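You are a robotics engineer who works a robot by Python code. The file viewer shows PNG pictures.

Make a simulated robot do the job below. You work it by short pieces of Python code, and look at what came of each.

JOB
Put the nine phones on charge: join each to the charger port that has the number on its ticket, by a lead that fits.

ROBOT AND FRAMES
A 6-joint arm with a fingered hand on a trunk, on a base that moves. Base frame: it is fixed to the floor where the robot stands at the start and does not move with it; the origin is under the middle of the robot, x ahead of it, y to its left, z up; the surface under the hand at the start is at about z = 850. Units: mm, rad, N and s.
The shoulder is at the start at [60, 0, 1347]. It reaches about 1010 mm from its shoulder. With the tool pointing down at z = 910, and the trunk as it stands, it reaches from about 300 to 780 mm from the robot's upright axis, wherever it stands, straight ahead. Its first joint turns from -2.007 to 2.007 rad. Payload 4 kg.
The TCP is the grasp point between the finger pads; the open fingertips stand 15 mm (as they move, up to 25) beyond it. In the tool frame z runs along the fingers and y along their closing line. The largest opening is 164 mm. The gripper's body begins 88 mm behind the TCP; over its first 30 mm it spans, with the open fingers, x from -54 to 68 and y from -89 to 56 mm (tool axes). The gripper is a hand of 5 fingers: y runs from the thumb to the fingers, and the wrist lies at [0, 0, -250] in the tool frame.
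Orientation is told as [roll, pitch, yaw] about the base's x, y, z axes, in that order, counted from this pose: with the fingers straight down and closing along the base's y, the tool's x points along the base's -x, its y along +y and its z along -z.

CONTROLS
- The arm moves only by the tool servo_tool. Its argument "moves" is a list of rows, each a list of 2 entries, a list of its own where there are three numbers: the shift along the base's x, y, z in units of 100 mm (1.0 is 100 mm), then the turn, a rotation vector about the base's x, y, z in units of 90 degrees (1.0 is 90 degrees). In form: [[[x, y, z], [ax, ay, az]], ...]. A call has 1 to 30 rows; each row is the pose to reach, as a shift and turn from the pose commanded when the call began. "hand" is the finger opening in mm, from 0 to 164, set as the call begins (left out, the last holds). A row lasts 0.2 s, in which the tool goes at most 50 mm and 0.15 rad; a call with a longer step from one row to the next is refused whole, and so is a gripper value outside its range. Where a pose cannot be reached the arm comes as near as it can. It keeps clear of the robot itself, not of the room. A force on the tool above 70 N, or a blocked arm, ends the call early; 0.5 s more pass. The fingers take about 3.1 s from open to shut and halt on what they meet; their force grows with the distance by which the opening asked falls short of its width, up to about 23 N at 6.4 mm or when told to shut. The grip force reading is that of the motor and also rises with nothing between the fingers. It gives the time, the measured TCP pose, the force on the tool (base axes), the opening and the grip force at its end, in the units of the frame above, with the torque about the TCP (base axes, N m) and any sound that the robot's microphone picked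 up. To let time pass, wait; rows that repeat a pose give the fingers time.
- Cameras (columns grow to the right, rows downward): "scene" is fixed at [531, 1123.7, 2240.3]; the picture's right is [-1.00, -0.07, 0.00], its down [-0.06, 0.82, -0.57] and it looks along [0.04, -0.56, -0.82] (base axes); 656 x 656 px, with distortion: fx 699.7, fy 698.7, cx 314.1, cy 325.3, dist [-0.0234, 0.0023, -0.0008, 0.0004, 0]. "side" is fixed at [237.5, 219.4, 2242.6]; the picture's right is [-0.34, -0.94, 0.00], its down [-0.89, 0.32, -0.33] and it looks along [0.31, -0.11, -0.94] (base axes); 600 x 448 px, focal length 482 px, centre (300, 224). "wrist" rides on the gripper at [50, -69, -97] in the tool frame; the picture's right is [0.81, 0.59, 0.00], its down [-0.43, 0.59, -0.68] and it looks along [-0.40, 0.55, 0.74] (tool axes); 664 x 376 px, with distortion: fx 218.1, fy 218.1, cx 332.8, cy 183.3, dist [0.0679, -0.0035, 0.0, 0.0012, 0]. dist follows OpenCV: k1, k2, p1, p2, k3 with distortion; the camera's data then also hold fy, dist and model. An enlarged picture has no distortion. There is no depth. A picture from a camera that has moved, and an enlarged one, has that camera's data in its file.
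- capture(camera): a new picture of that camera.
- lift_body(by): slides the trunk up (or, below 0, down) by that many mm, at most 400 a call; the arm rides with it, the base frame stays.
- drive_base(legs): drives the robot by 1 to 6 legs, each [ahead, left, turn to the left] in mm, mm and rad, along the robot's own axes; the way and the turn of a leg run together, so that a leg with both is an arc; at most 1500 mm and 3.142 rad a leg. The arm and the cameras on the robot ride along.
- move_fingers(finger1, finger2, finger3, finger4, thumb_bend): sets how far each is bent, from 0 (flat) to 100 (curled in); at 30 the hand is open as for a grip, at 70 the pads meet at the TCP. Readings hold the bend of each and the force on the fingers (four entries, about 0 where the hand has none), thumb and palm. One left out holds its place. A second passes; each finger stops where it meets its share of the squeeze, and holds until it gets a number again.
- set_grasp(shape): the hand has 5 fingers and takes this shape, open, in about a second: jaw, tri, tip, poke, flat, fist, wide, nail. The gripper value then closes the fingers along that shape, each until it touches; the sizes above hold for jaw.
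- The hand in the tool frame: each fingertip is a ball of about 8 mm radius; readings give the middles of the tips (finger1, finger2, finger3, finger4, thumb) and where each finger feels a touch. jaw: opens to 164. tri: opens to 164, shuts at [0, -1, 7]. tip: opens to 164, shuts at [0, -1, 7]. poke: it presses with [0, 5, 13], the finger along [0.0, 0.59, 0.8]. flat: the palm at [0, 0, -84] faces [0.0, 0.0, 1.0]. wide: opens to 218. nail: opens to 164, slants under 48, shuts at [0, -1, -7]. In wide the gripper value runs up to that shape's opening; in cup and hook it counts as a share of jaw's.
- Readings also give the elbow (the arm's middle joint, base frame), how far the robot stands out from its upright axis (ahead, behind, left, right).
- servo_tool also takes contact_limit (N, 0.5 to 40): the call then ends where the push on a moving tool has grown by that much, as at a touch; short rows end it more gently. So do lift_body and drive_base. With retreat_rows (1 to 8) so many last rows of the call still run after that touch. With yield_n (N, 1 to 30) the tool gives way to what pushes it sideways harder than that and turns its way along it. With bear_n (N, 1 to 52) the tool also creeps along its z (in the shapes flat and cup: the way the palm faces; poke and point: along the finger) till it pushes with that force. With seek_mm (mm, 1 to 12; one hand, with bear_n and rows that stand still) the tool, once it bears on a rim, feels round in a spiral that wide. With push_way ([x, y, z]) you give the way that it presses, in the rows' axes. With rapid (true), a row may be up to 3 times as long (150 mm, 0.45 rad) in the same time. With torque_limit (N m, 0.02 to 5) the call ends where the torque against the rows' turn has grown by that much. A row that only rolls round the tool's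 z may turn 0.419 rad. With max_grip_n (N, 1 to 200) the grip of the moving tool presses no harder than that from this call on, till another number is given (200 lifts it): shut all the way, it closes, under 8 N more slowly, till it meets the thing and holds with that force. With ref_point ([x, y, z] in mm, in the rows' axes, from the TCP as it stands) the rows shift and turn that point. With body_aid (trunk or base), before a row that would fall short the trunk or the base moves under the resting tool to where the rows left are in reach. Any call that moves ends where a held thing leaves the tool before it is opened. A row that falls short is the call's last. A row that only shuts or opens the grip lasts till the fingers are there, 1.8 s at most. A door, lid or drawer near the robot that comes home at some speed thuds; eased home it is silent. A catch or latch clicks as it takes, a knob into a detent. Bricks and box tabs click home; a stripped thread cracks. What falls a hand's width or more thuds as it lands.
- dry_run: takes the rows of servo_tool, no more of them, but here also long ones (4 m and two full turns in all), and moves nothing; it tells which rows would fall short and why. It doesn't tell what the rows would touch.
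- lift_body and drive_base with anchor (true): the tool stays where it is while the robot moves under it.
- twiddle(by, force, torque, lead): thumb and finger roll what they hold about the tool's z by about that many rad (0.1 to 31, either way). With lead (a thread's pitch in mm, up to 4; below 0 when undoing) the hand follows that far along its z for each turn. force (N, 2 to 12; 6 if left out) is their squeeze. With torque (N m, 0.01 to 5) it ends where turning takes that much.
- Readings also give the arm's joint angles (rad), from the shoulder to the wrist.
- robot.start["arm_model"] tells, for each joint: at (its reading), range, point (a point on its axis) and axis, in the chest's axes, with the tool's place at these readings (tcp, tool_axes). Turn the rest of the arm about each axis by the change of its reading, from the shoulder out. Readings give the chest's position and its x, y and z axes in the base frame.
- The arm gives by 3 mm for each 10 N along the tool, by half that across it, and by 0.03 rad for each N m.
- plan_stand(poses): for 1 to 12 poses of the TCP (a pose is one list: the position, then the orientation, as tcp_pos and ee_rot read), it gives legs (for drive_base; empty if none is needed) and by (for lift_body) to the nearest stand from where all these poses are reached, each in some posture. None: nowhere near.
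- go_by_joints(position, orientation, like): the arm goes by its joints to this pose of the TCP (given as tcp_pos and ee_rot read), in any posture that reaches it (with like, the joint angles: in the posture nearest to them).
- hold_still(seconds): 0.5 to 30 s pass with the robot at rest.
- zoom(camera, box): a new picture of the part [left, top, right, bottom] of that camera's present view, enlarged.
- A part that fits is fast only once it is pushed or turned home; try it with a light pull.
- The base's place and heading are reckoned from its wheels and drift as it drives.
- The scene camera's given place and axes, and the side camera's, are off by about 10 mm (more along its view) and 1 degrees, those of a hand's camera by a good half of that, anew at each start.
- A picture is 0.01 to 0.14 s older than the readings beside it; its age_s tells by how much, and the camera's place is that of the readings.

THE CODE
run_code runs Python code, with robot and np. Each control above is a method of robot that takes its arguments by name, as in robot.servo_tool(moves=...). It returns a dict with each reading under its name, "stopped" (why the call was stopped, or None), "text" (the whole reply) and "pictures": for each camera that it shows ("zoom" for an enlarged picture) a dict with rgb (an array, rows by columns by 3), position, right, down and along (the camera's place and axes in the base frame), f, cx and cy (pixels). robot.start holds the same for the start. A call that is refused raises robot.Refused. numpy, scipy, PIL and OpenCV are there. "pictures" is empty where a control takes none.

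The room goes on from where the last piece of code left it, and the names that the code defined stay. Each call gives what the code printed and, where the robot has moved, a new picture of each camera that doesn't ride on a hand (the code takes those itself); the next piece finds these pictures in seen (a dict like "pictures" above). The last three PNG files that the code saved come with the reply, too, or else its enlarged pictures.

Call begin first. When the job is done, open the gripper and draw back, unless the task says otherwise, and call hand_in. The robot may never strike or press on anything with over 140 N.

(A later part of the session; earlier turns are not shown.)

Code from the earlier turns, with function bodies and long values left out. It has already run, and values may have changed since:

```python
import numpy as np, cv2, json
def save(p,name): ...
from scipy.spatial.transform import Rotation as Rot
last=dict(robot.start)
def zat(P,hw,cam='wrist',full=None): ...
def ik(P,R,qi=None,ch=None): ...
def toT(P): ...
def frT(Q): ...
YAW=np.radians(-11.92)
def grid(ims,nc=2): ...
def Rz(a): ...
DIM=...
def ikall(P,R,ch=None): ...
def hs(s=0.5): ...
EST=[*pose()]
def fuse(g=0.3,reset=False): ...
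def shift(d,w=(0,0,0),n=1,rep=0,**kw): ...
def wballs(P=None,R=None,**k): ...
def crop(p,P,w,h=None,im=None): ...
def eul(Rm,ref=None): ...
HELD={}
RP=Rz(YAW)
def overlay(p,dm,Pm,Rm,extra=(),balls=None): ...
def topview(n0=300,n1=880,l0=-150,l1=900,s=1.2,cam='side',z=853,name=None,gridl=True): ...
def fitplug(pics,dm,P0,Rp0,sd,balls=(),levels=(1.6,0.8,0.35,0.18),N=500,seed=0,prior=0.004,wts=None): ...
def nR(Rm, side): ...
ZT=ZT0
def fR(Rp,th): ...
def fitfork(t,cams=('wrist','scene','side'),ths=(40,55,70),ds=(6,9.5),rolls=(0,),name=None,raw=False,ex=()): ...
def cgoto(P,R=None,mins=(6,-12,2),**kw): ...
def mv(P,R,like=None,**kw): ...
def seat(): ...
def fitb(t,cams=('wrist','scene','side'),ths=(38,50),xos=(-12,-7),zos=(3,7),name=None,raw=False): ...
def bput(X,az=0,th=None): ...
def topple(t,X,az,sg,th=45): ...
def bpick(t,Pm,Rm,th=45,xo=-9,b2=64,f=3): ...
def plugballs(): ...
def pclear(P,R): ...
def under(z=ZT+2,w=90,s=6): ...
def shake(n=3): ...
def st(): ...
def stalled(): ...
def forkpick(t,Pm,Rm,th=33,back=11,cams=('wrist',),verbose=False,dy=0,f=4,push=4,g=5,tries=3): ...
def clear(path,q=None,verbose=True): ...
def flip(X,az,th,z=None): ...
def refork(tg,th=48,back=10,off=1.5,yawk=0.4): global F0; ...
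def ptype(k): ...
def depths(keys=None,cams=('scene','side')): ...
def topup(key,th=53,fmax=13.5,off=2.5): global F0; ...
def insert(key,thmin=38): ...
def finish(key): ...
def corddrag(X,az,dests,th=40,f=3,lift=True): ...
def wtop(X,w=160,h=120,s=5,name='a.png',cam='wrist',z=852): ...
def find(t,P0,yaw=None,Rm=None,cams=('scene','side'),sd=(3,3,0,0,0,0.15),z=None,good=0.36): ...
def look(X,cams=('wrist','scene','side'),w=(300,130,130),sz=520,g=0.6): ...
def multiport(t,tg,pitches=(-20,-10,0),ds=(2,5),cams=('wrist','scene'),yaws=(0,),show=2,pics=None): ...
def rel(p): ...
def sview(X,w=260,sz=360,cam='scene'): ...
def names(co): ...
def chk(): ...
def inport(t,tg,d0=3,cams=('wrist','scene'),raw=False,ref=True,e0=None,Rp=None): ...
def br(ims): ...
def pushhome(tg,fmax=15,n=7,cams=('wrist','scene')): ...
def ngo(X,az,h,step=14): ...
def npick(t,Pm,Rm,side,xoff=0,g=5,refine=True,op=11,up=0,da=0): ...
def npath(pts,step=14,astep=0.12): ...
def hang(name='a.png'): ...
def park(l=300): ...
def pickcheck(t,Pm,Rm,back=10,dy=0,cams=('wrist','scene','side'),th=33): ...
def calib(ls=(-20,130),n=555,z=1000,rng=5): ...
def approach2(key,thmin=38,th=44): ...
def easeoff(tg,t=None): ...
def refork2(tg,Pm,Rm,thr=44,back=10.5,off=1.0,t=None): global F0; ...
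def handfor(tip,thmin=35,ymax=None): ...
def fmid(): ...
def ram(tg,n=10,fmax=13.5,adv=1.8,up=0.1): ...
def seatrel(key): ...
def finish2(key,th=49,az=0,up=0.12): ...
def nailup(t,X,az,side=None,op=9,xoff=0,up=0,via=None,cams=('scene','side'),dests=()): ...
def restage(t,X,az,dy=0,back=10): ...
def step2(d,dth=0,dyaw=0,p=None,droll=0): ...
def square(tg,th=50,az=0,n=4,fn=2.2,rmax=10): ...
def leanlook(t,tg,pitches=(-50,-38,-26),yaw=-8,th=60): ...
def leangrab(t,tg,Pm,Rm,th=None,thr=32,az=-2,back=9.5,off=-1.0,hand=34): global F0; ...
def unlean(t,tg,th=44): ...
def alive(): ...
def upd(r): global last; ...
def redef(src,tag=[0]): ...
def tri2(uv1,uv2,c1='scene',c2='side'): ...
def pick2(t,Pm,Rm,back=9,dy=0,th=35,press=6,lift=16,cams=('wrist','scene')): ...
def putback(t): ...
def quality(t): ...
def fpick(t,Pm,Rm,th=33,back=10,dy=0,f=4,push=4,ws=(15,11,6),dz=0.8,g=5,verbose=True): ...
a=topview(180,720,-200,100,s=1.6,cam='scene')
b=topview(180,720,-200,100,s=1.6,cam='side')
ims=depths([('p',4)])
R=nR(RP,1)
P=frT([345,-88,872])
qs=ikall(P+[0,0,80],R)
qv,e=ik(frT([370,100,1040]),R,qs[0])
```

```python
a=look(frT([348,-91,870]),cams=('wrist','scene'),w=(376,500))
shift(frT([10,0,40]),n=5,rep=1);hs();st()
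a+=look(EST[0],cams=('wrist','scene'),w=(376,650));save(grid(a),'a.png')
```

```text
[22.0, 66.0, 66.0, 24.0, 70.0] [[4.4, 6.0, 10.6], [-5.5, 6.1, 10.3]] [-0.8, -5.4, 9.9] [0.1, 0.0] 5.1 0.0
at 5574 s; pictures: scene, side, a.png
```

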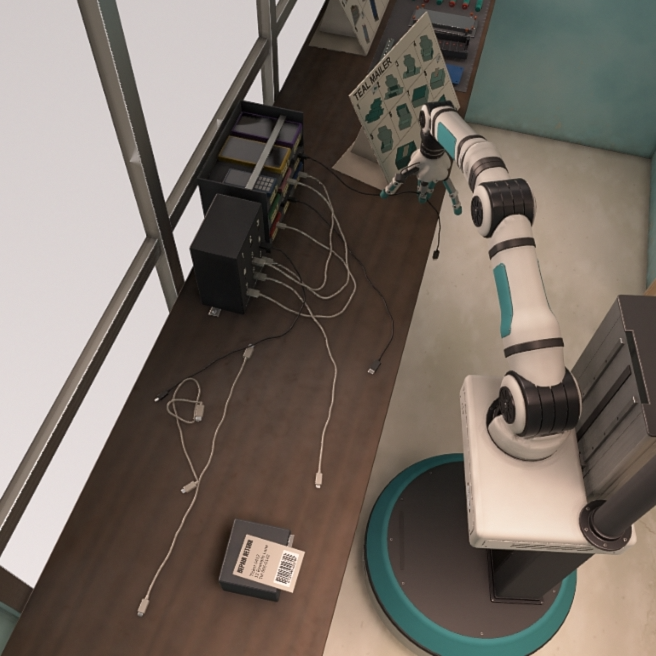

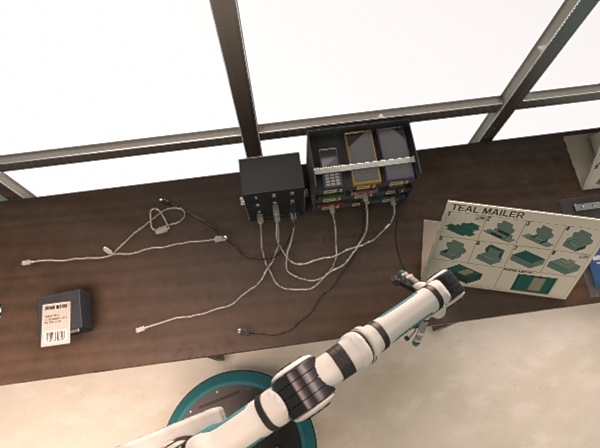

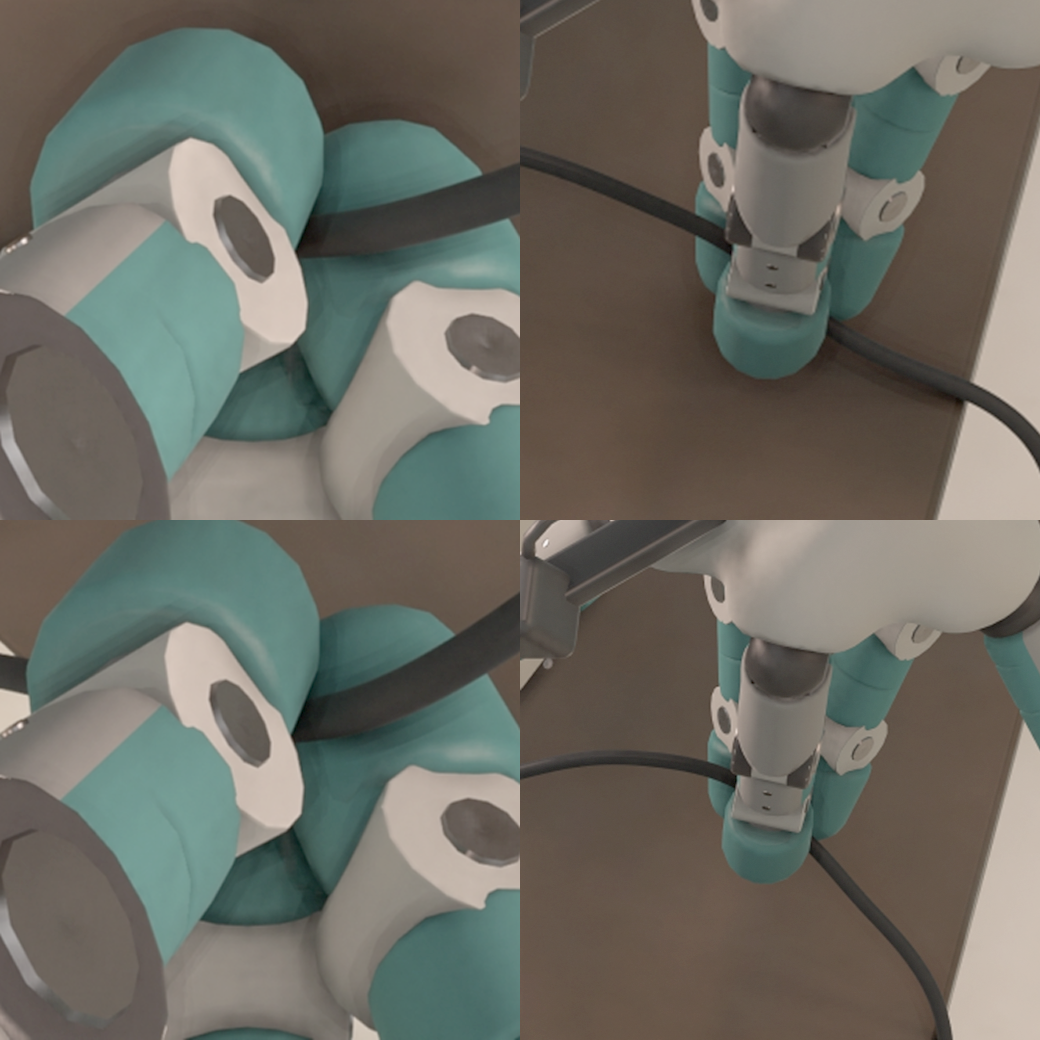

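```python
def vpath(pts,side=1,step=10,astep=0.1):
    HELD['t']='A';HELD['R']=(nR(RP,side).T@RP);HELD['P']=np.zeros(3)
    return npath(pts,step=step,astep=astep)
vpath([((350,-60),10,130),((365,10),20,215),((390,60),25,255)]);hs(1.5)
save(np.hstack(look(frT([350,40,900]),cams=('scene','side'),w=(650,440),sz=600)),'a.png')
topview(280,740,-200,400,s=1.3,cam='scene',name='b.png')
```

```text
npath [ 391.   60. 1105.] [ 1.19  0.47  0.    1.37 -0.    1.29  0.18] 0.0 [0.1, 0.0, 0.0, 0.0, 0.0] None
at 5584 s; pictures: scene, side, a.png, b.png
```

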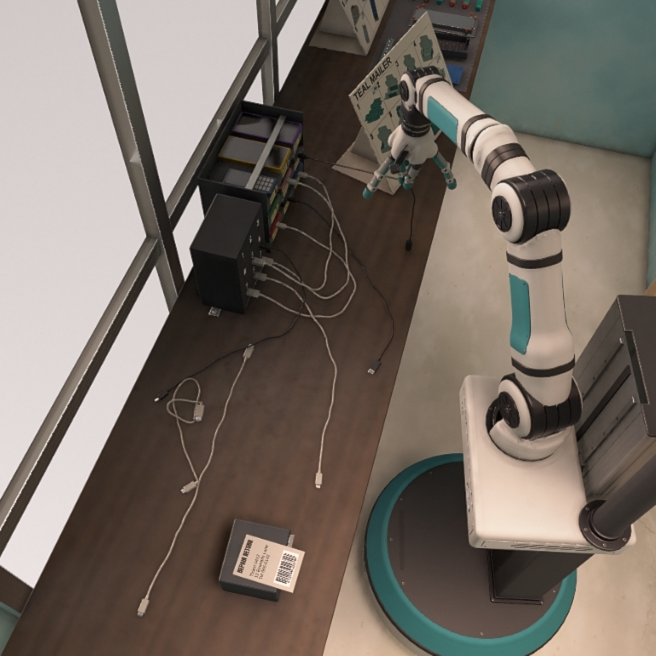

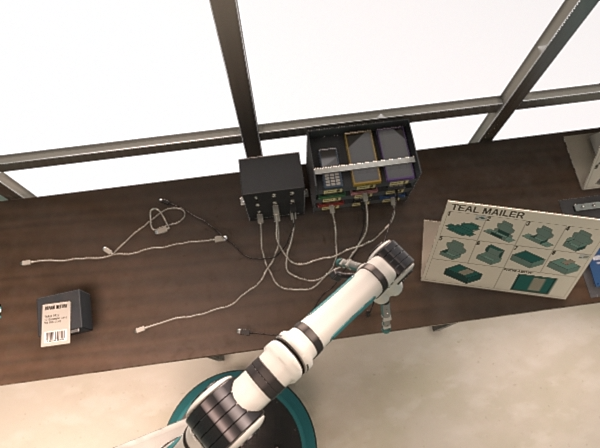

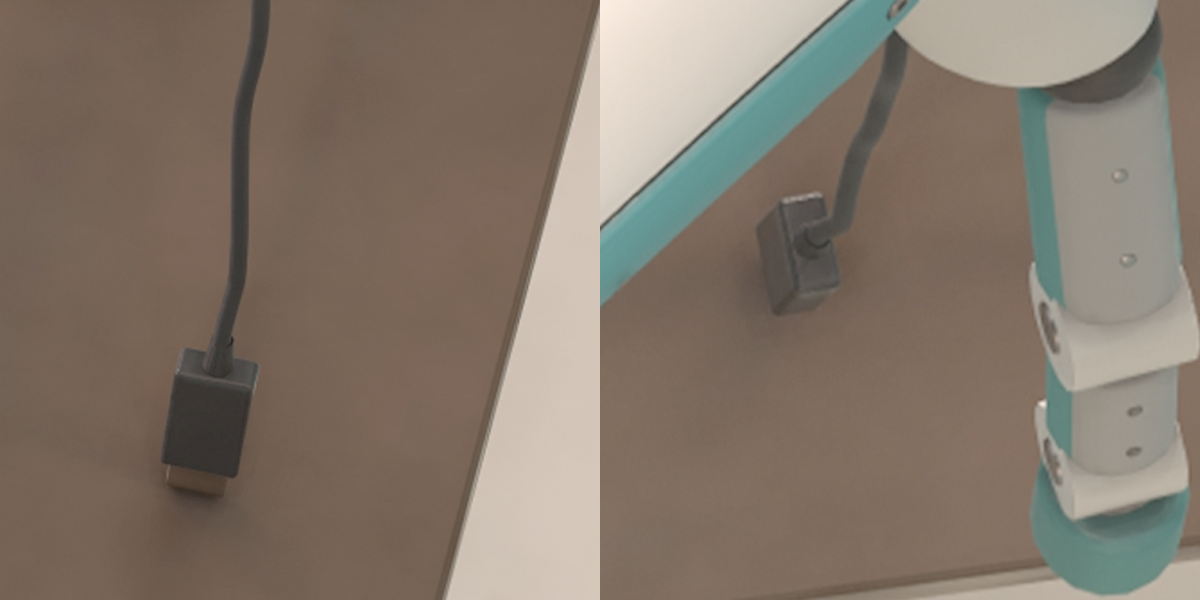

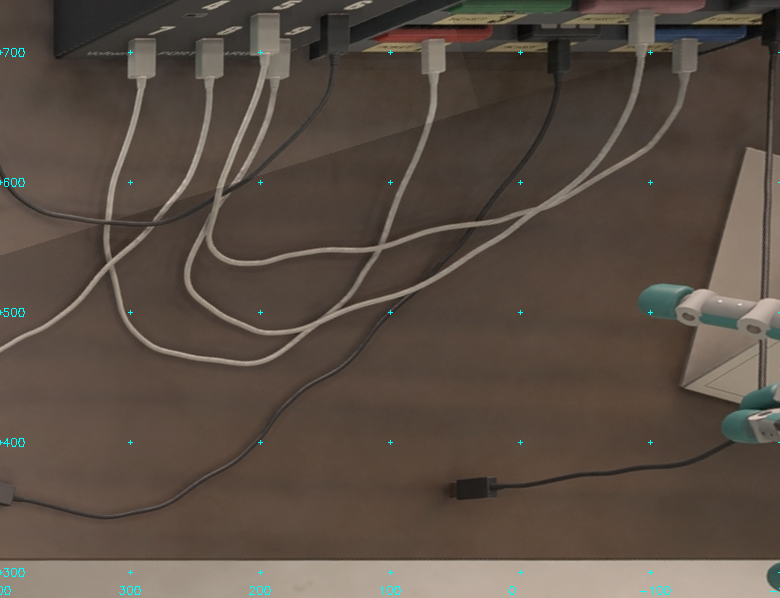

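```python
npath([((430,110),60,275),((440,135),100,272)],step=10,astep=0.1);hs(1.5)
save(np.hstack(look(frT([430,105,890]),cams=('scene','side'),w=(650,440),sz=600)),'a.png')
topview(280,740,-200,400,s=1.3,cam='scene',name='b.png')
```

```text
npath [ 441.  135. 1122.] [ 1.05  0.39  0.    1.46  0.    1.29 -0.97] 0.0 [0.0, 0.1, 0.1, 0.0, 0.0] None
at 5590 s; pictures: scene, side, a.png, b.png
```

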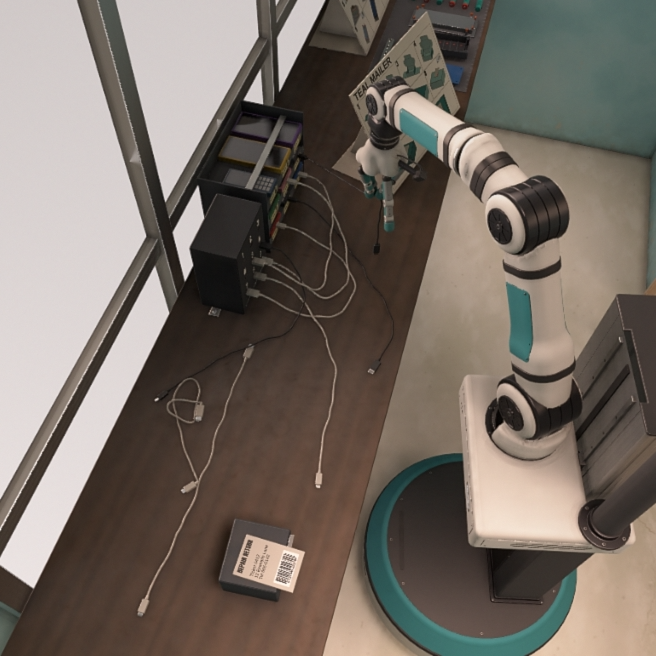

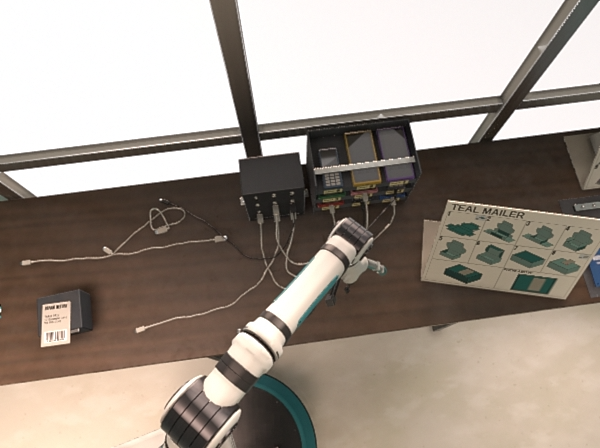

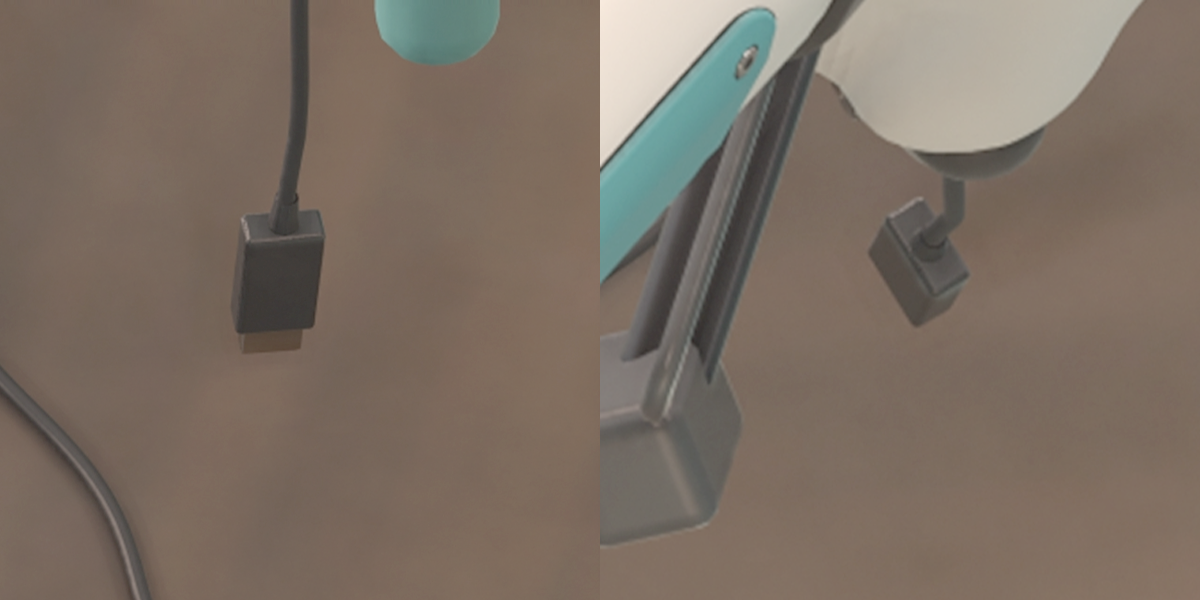

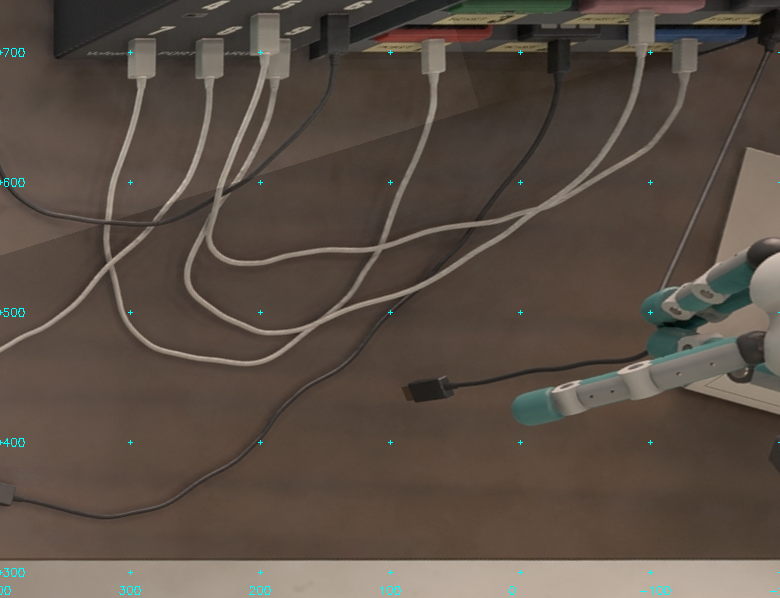

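```python
npath([((432,150),70,255),((425,110),50,225),((415,50),40,170),((400,0),35,90),((395,-20),35,45)],step=10,astep=0.1);hs(0.5)
shift([0,0,0],rep=2,hand=30);shift([0,0,70],n=4,rep=1);HELD.clear()
cgoto(frT([400,150,1060]),step=20);hs()
topview(280,740,-200,400,s=1.3,cam='scene',name='b.png')
```

```text
npath [394. -20. 895.] [ 1.26  0.89  0.    1.22 -0.01  1.02 -0.05] 0.0 [0.0, 0.0, 0.0, 0.0, 0.1] None
at 5605 s; pictures: scene, side, b.png
```

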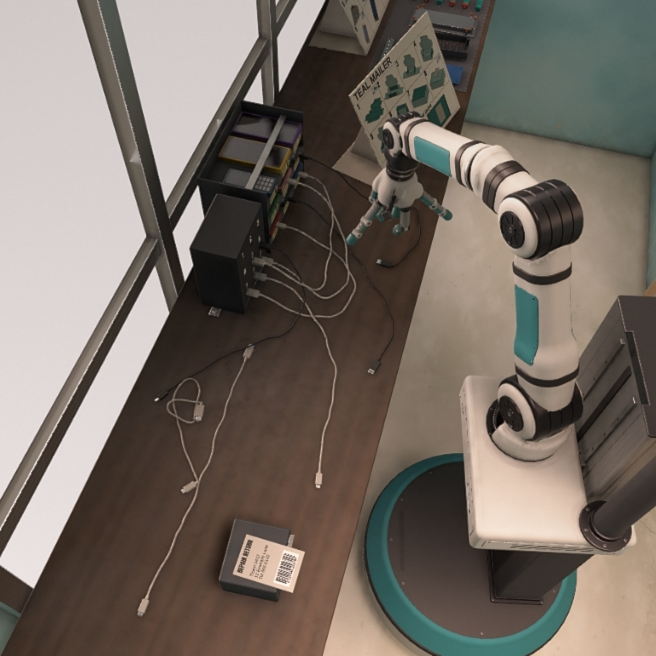

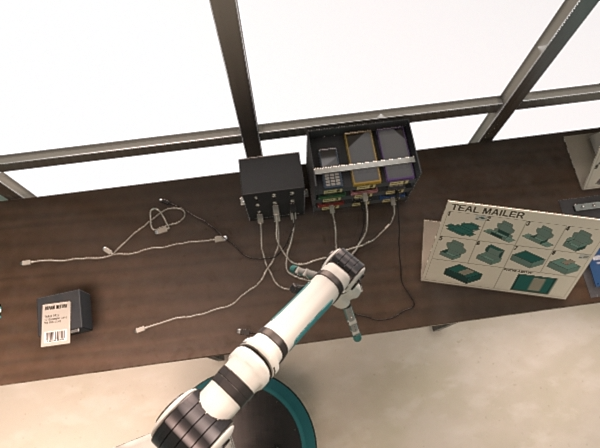

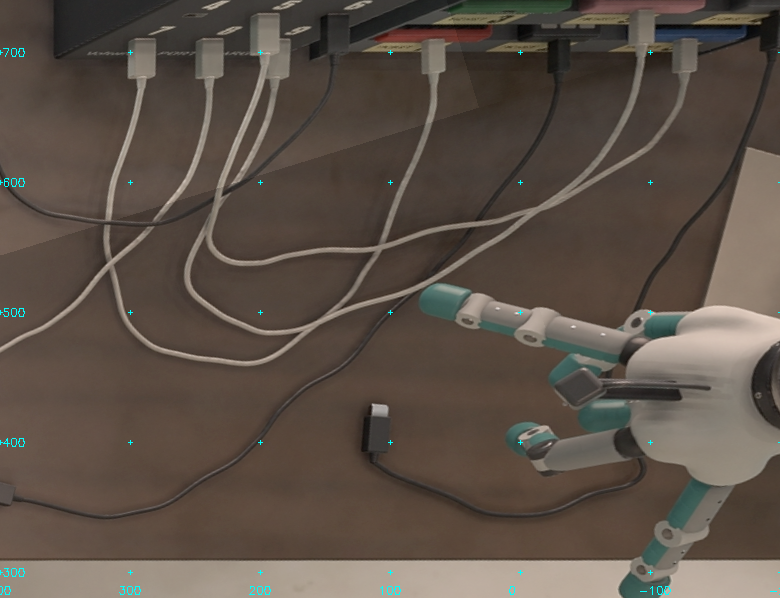

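```python
cgoto(frT([405,112,935]),nR(RP,1),step=20);hs()
save(np.hstack(look(frT([405,110,854]),cams=('wrist','scene'),w=(376,300),sz=600)),'a.png')
for t_ in ('A','As'):
    Pm,Rm,ims=find(t_,frT([407,110,854]),yaw=YAW-0.05,cams=('wrist','scene'),sd=(3,3,0,0,0,0.1))
```

```text
find A [405.08 111.82 854.  ] [ 0.  0. -5.] 0.28 9
find As [405.15 109.9  858.  ] [ 0.   0.  -6.2] 0.23 9
at 5608 s; pictures: scene, side, a.png
```

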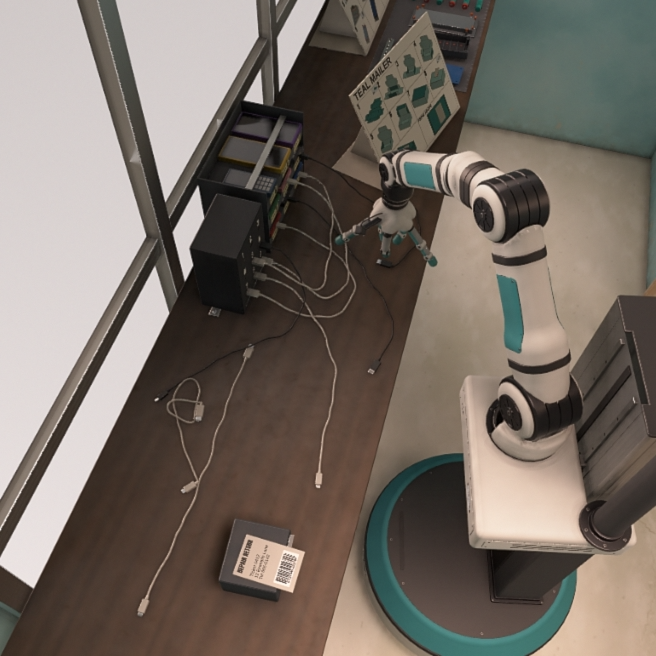

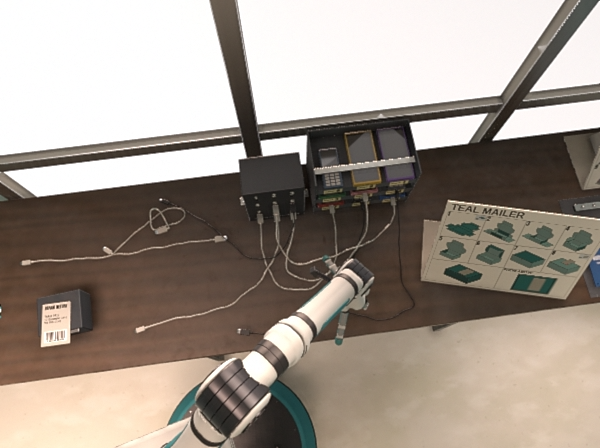

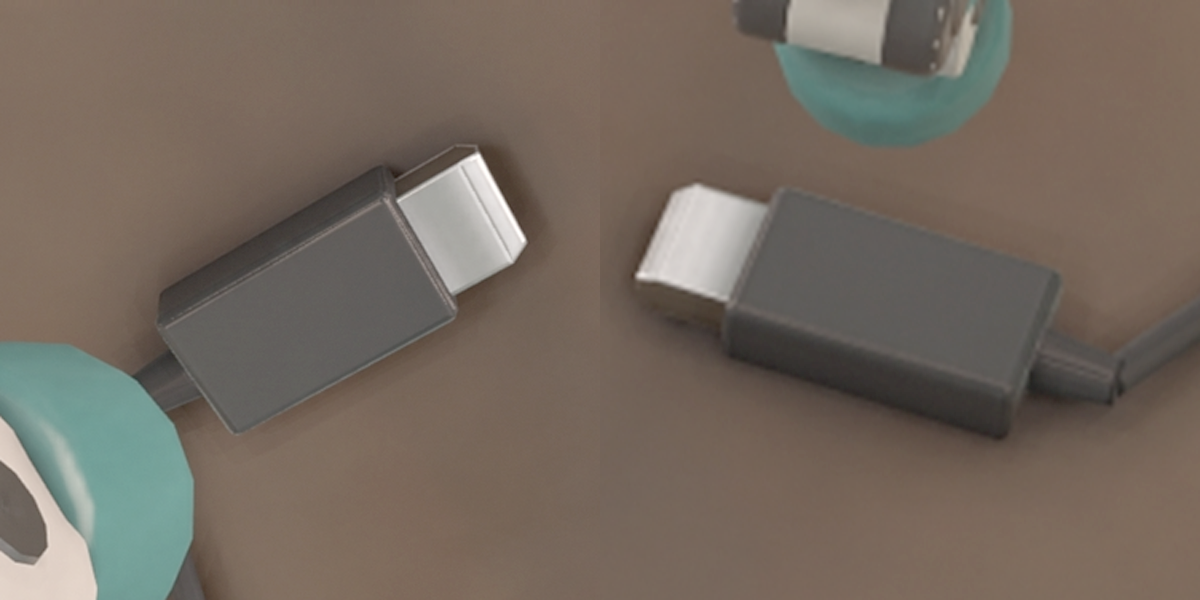

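```python
upd(robot.set_grasp(shape='nail'))
Pm=frT([405.2,111.5,854]);Rm=RP@Rz(np.radians(-5))
Pm,Rm=npick('A',Pm,Rm,1,op=9);hs();print(last['grip_width'],last['finger forces'])
if last['finger forces'][4]>3:
    npath([((390,90),30,120),((360,20),60,160),((362,10),45,95),((398,30),20,45),((438,48),12,20)],step=10)
    topview(280,740,-200,400,s=1.3,cam='scene',name='c.png')
    Pm,Rm=restage('A',(440,50),12)
```

```text
find A [404.39 109.59 854.  ] [ 0.   0.  -4.8] 0.45 2
down [404.  107.9 847.6] [0.0, 1.8, 1.8, 0.0, 1.5, 0.1]
held 17.5 [0.1, 1.5, 1.7, 0.1, 3.2, 0.0] None
17.5 [0.0, 1.5, 1.5, 0.0, 3.2, 0.0]
npath [438.  48. 870.] [ 1.14  0.85  0.    1.36 -0.    0.93  0.47] 17.3 [0.0, 1.5, 1.5, 0.1, 3.1] None
[ 1.37  0.66  0.    1.6  -2.39 -0.89 -1.83]
find A [446.49  48.76 854.  ] [ 0.   0.  19.4] 0.39 2
at 5656 s; pictures: scene, side, c.png, b.png
```

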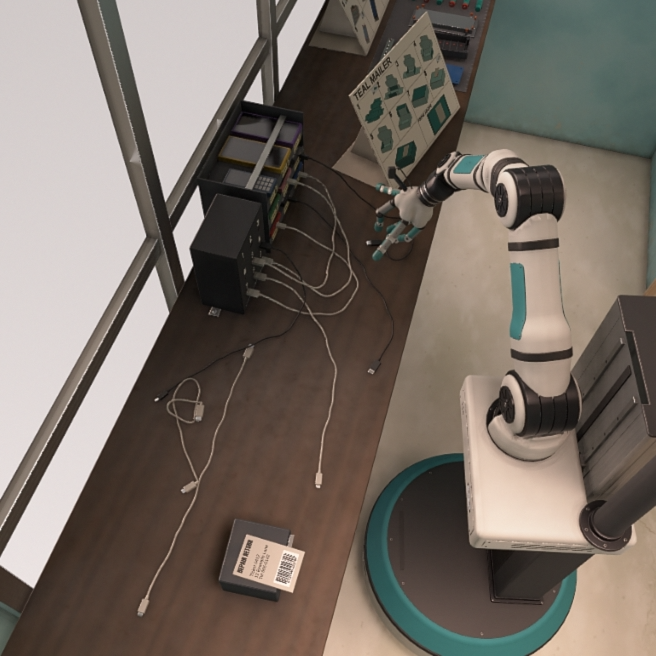

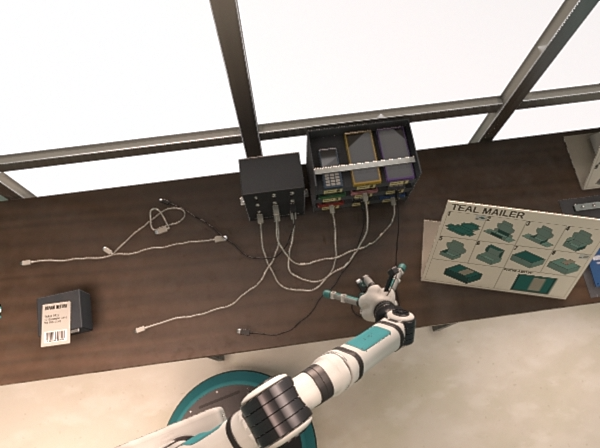

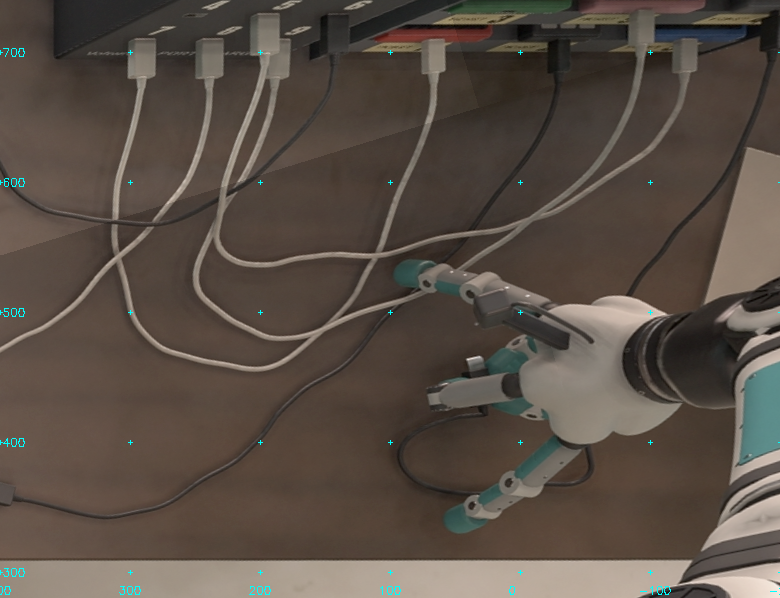

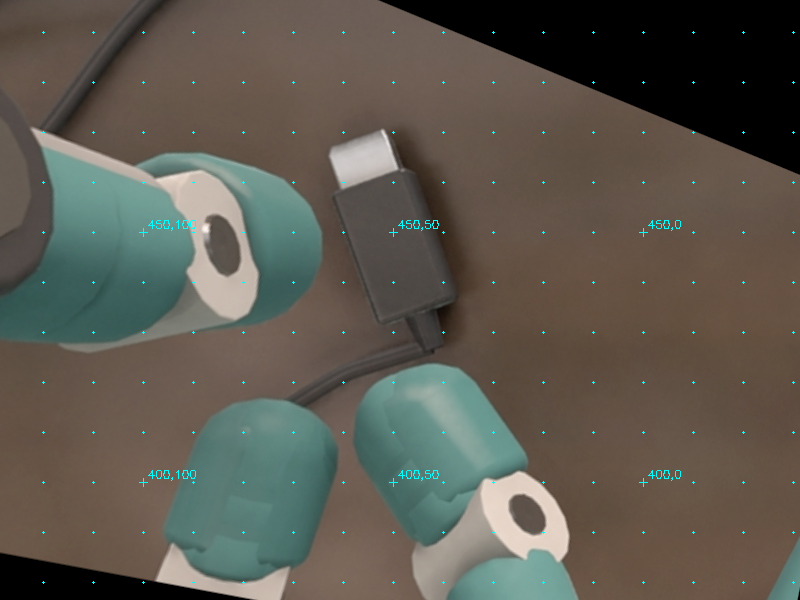

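```python
def mvs(P,R,like=None):
    for k in range(3):
        try: return mv(P,R,like=like)
        except robot.Refused as ex: print(ex);hs();fuse(reset=True)
def nailhere(t,Pm,Rm,side,op=9,up=0,xoff=0):
    R=nR(Rm,side);q=ikall(Pm+[0,0,75],R)[0];P=Pm+[0,0,130];qv,e=ik(P,R,q)
    if EST[0][2]<ZT+110: cgoto(np.r_[EST[0][:2],ZT+120],step=20)
    mvs(P,R,like=qv);cgoto(Pm+[0,0,75],R,step=25)
    if last['shape']!='nail': upd(robot.set_grasp(shape='nail'))
    Pm,Rm=npick(t,Pm,Rm,side,op=op,xoff=xoff,up=up)
    return last['grip_width']>DIM[t]['W']-5.5 and last['finger forces'][4]>2
ok=nailhere('A',Pm,Rm,1);print(ok)
if ok:
    npath([((440,80),10,22),((428,125),5,20)],step=8)
    a=topview(280,540,-150,300,s=1.8,cam='scene');b=topview(280,540,-150,300,s=1.8,cam='side');save(np.hstack([a,b]),'a.png')
```

```text
find A [445.28  50.76 854.  ] [ 0.  0. 19.] 0.41 2
down [446.6  50.2 848.3] [0.0, 0.6, 0.6, 0.1, 0.6, 0.0]
held 14.4 [0.0, 3.0, 2.5, 0.0, 5.5, 0.0] None
True
npath [428. 124. 870.] [ 1.08  0.7   0.    1.65 -0.    0.79  0.65] 14.4 [0.0, 3.1, 2.5, 0.0, 5.4] None
at 5688 s; pictures: scene, side, a.png
```

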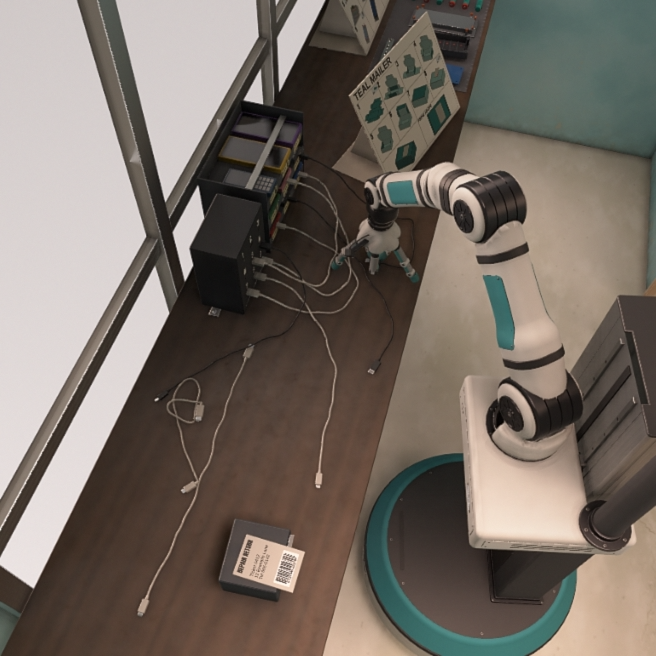

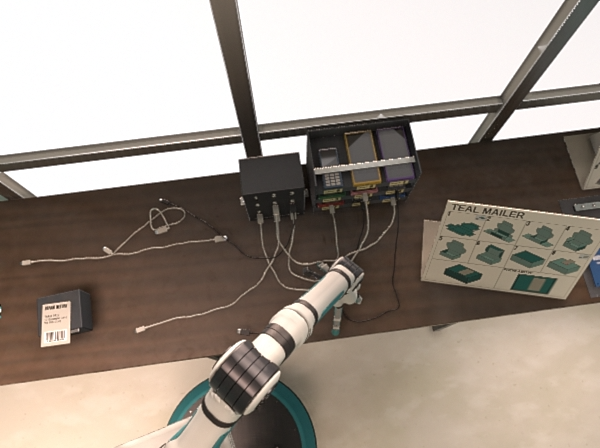

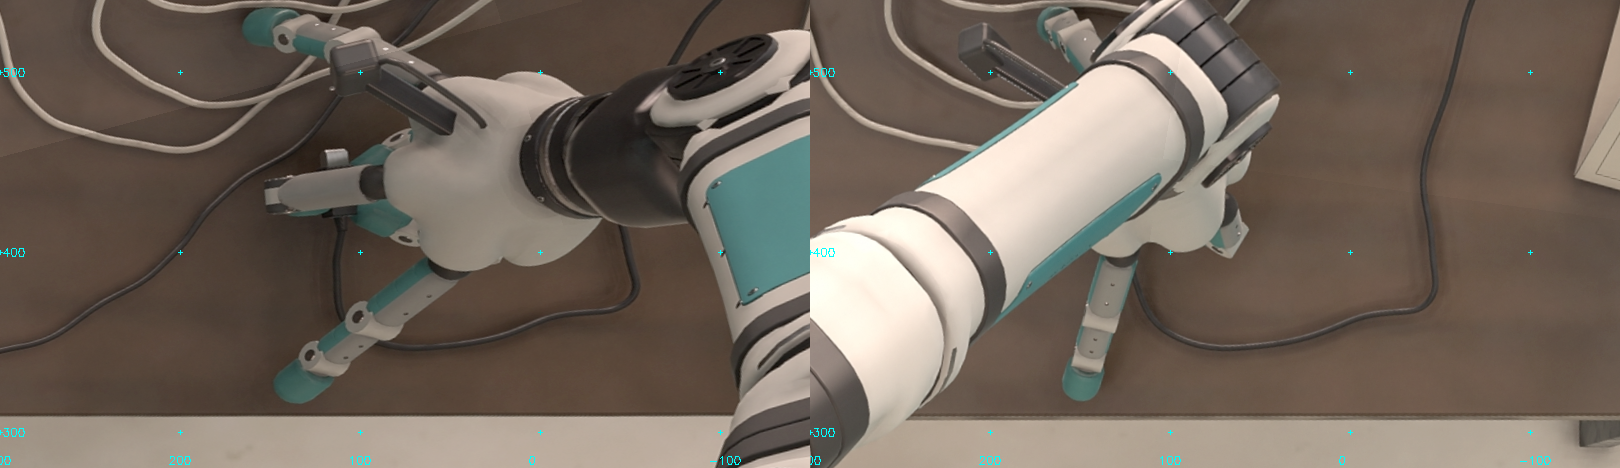

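```python
Pm,Rm=restage('A',(417,120),0)
ok,ims=fpick('A',Pm,Rm,th=35,back=9,f=5);print(ok)
save(grid(br(ims)),'a.png')
```

```text
[ 1.33  0.43  0.    1.98 -2.22 -0.65 -1.82]
find A [422.93 120.48 854.  ] [0.  0.  1.2] 0.39 2
find A [423.88 120.59 854.  ] [0.  0.  0.5] 0.38 2
b [67.0, 67.0, 66.0] f [2.6, 3.3, 0.0] tips [[-18.4, -9.4, 0.4], [-17.8, 8.6, 1.1], [4.5, -0.4, 16.8]] touch [[-21.5, -8.1, -7.8], [-18.9, 7.6, -7.4], None] F [0.2 1.2 5.7]
      w 15.8 0.1
b [68.0, 68.0, 67.0] f [3.7, 3.8, 0.0] tips [[-15.6, -9.2, 1.3], [-15.2, 7.4, 2.0], [4.4, -0.7, 14.5]] touch [[-18.4, -7.0, -5.4], [-17.8, 5.8, -5.9], None] F [ 1.7 -0.1  5.9]
      w 11.0 0.1
b [70.0, 70.0, 68.0] f [1.1, 1.2, 0.0] tips [[-14.3, -9.2, 3.8], [-13.4, 7.8, 3.5], [-3.5, -0.5, 13.5]] touch [[-12.0, -2.7, -0.5], [-12.0, 1.2, -0.8], None] F [ 0.  -0.   0.2]
      w 9.7 4.7
    [23.0, 70.0, 70.0, 23.0, 68.0] [[7.2, 7.1, 4.9], [-7.1, 6.5, 5.2]] [0.0, -7.1, 2.8] [0.7, 0.6] 5.3 9.8
[0.23, 0.11]
held [-2.7 -5.7 26.8] rear [-2.2  1.7 14.9] theta 58.1 rel rpy [24.  -0.   1.7] world [24.8 23.1  2.4] 0.25
   fingers behind face 11.1, above axis 1.7, side 1.4 [0.7, 0.6]
False
at 5733 s; pictures: scene, side, b.png, a.png
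```

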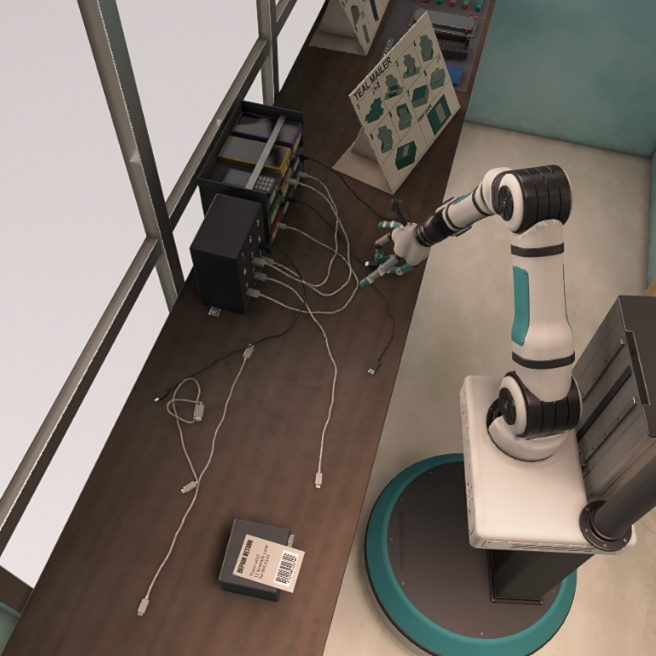

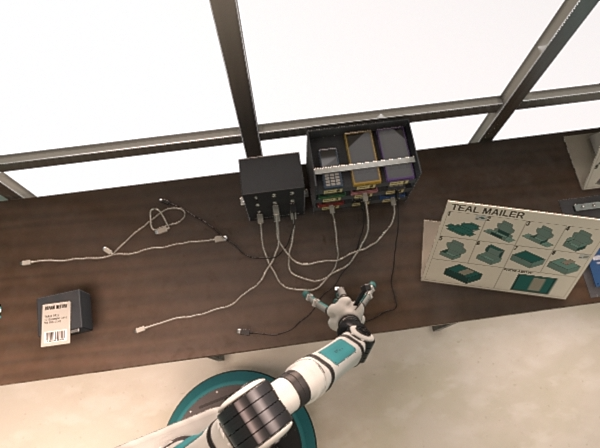

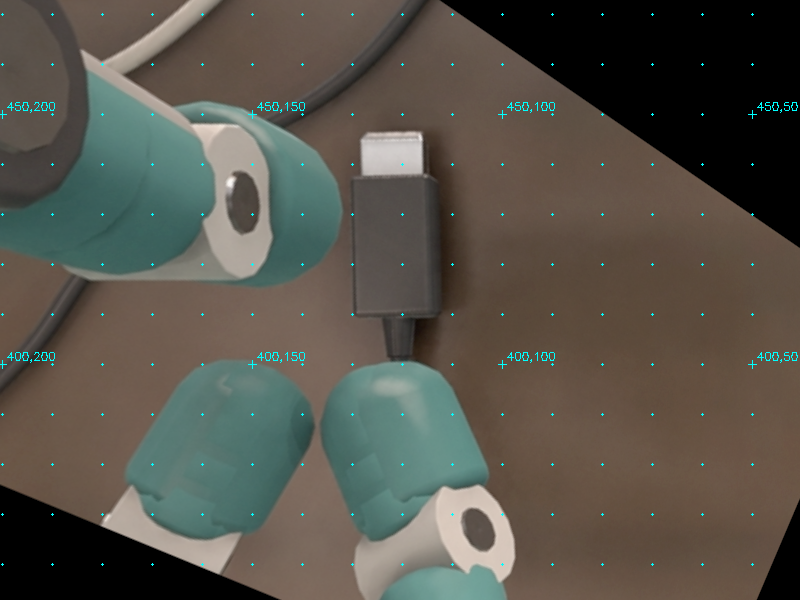

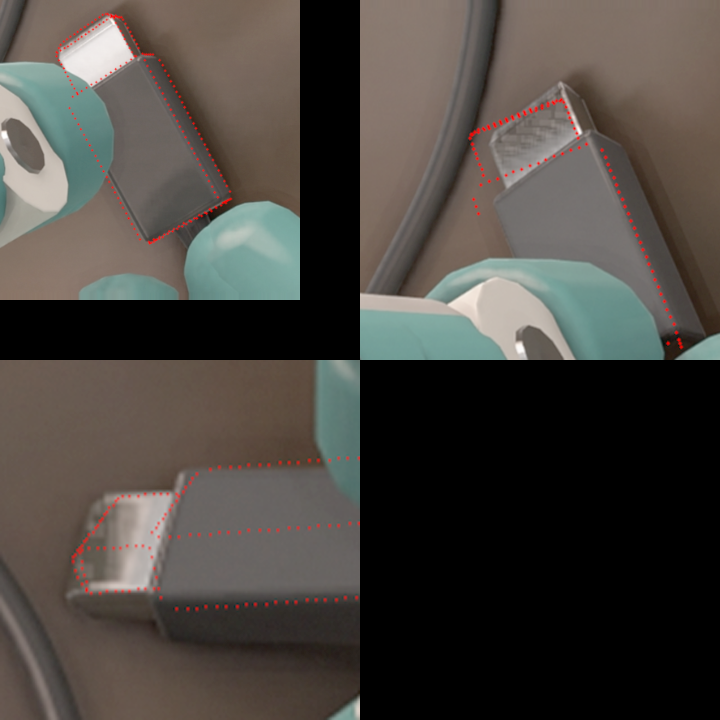

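```python
shift([0,0,14],n=3,rep=1);hs();st()
ims=fitfork('A',cams=('wrist','scene'),ths=(38,48,58,68),ds=(9,13));seat()
save(grid(br(ims)),'a.png')
```

```text
[23.0, 70.0, 70.0, 23.0, 68.0] [[7.2, 7.1, 4.9], [-7.1, 6.5, 5.2]] [0.0, -7.1, 2.8] [0.8, 0.8] 5.0 9.7
[0.41, 0.4, 0.36, 0.25, 0.25, 0.24, 0.14, 0.13]
held [-1.6 -2.3 31.2] rear [-1.4  5.4 19.5] theta 56.7 rel rpy [-4.2 -0.   0.7] world [-3.9 21.7  1.3] 0.39
   fingers behind face 12.9, above axis 6.6, side 1.8 [0.8, 0.8]
at 5734 s; pictures: scene, side, a.png
```

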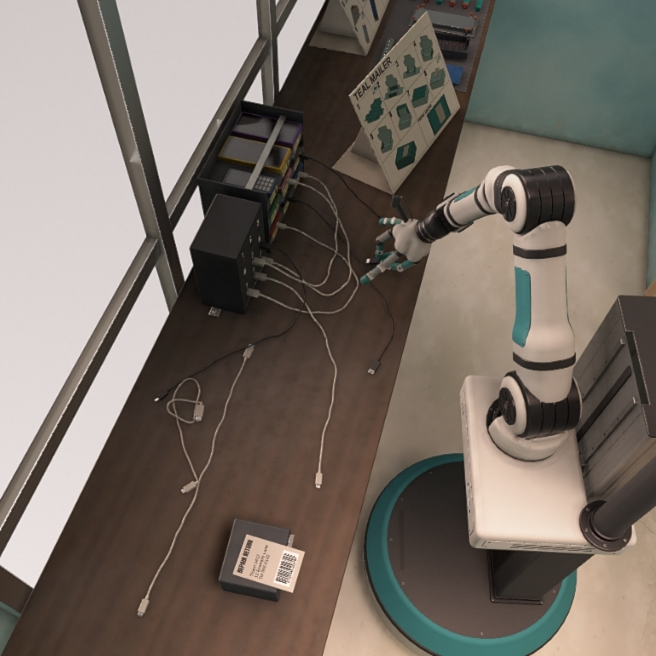

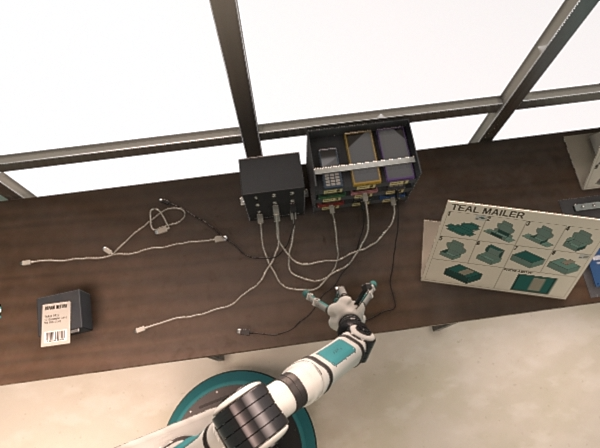

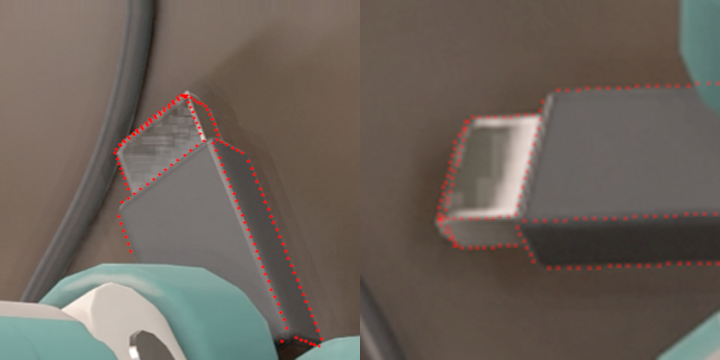

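```python
def placeheld(X,az,th,zf):
    R=fR(RP@Rz(np.radians(az)),th);c=frT([X[0],X[1],0]);P=c-R@HELD['P']
    cz=(np.array(last['fingertips'][1])+np.array(last['fingertips'][2]))/2
    P[2]=EST[0][2];cgoto(P,R,step=6,astep=0.04);P[2]=ZT+zf-(R@cz)[2];cgoto(P,R,step=4,g=0.1);hs()
shift([0,0,6],n=2)
placeheld((440,163),12,40,15);st()
a=wtop((440,160),w=100,h=80,s=6,name=None,cam='scene');b=wtop((440,160),w=100,h=80,s=6,name=None,cam='wrist');save(np.hstack([a,b]),'a.png')
```

```text
[23.0, 70.0, 70.0, 23.0, 68.0] [[7.2, 7.1, 4.9], [-7.1, 6.5, 5.2]] [0.0, -7.1, 2.8] [0.8, 0.6] 4.2 9.7
at 5739 s; pictures: scene, side, a.png
```

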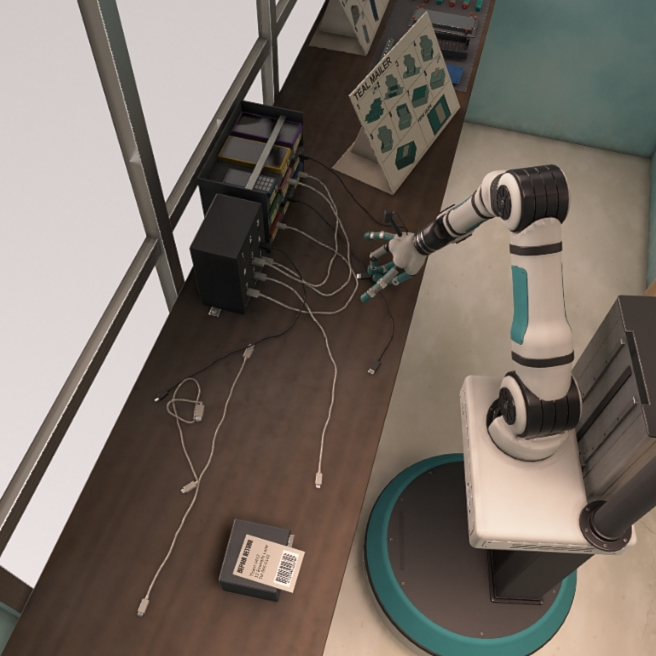

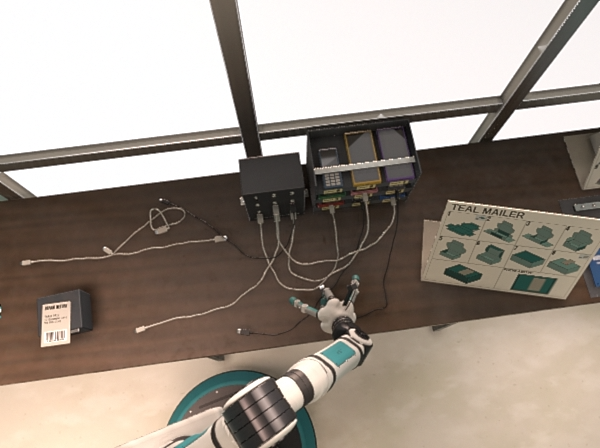

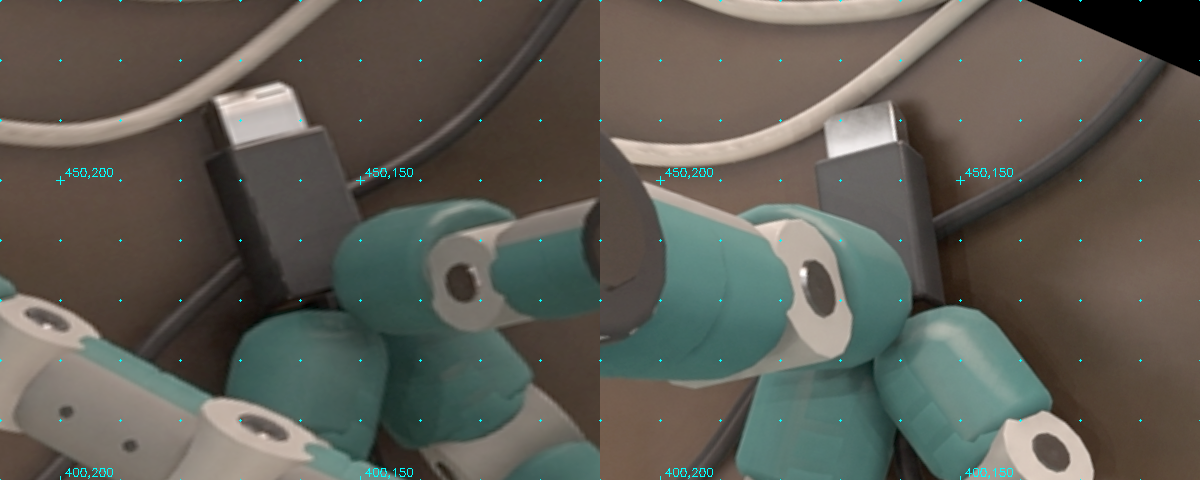

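```python
Rq=RP@Rz(np.radians(12));shift(Rq[:,0]*3+[0,0,-1.5],n=2,rep=1);shift([0,0,0],rep=2,hand=19);shift([0,0,14],n=2,rep=1);hs();HELD.clear()
def find6(t,c,az,pitches=(0,8,14),zs=(0,3),cams=('wrist','scene')):
    pics=[zat(c,45 if k!='wrist' else 64,k) for k in cams];bl=wballs()[:-2];res=[]
    for p in pitches:
        for z in zs:
            Rm=RP@Rz(np.radians(az))@Rot.from_euler('y',p,degrees=True).as_matrix()
            P2,R2,sc,mu=fitplug(pics,DIM[t],c+[0,0,z],Rm,(2.5,2.5,1.5,0.12,0.1,0.1),balls=bl,levels=(1.0,0.5,0.25),N=220,prior=0.002);res.append((sc,P2,R2))
    res.sort(key=lambda r:-r[0]);P2,R2,sc,mu=fitplug(pics,DIM[t],res[0][1],res[0][2],(0.6,0.6,0.7,0.05,0.04,0.03),balls=bl,levels=(0.4,0.25,0.18),N=300,prior=0.001)
    print('find6',toT(P2).round(1),eul(R2).round(1),round(sc,2),[round(r[0],2) for r in res],'neck end z',round((P2-R2[:,0]*(DIM[t]['L']/2+8))[2]-ZT,1))
    return P2,R2,[cv2.resize(crop(p,P2,w,im=overlay(p,DIM[t],P2,R2)),(400,400)) for p,w in zip(pics,[200 if k!='wrist' else 370 for k in cams])]
Pm,Rm,ims=find6('A',frT([444,165,855]),12);save(grid(br(ims)),'a.png')
```

```text
find6 [443.8 162.2 854.7] [-0.6  2.6  9.9] 0.38 [0.39, 0.39, 0.39, 0.39, 0.38, 0.38] neck end z 5.7
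at 5743 s; pictures: scene, side, a.png
```

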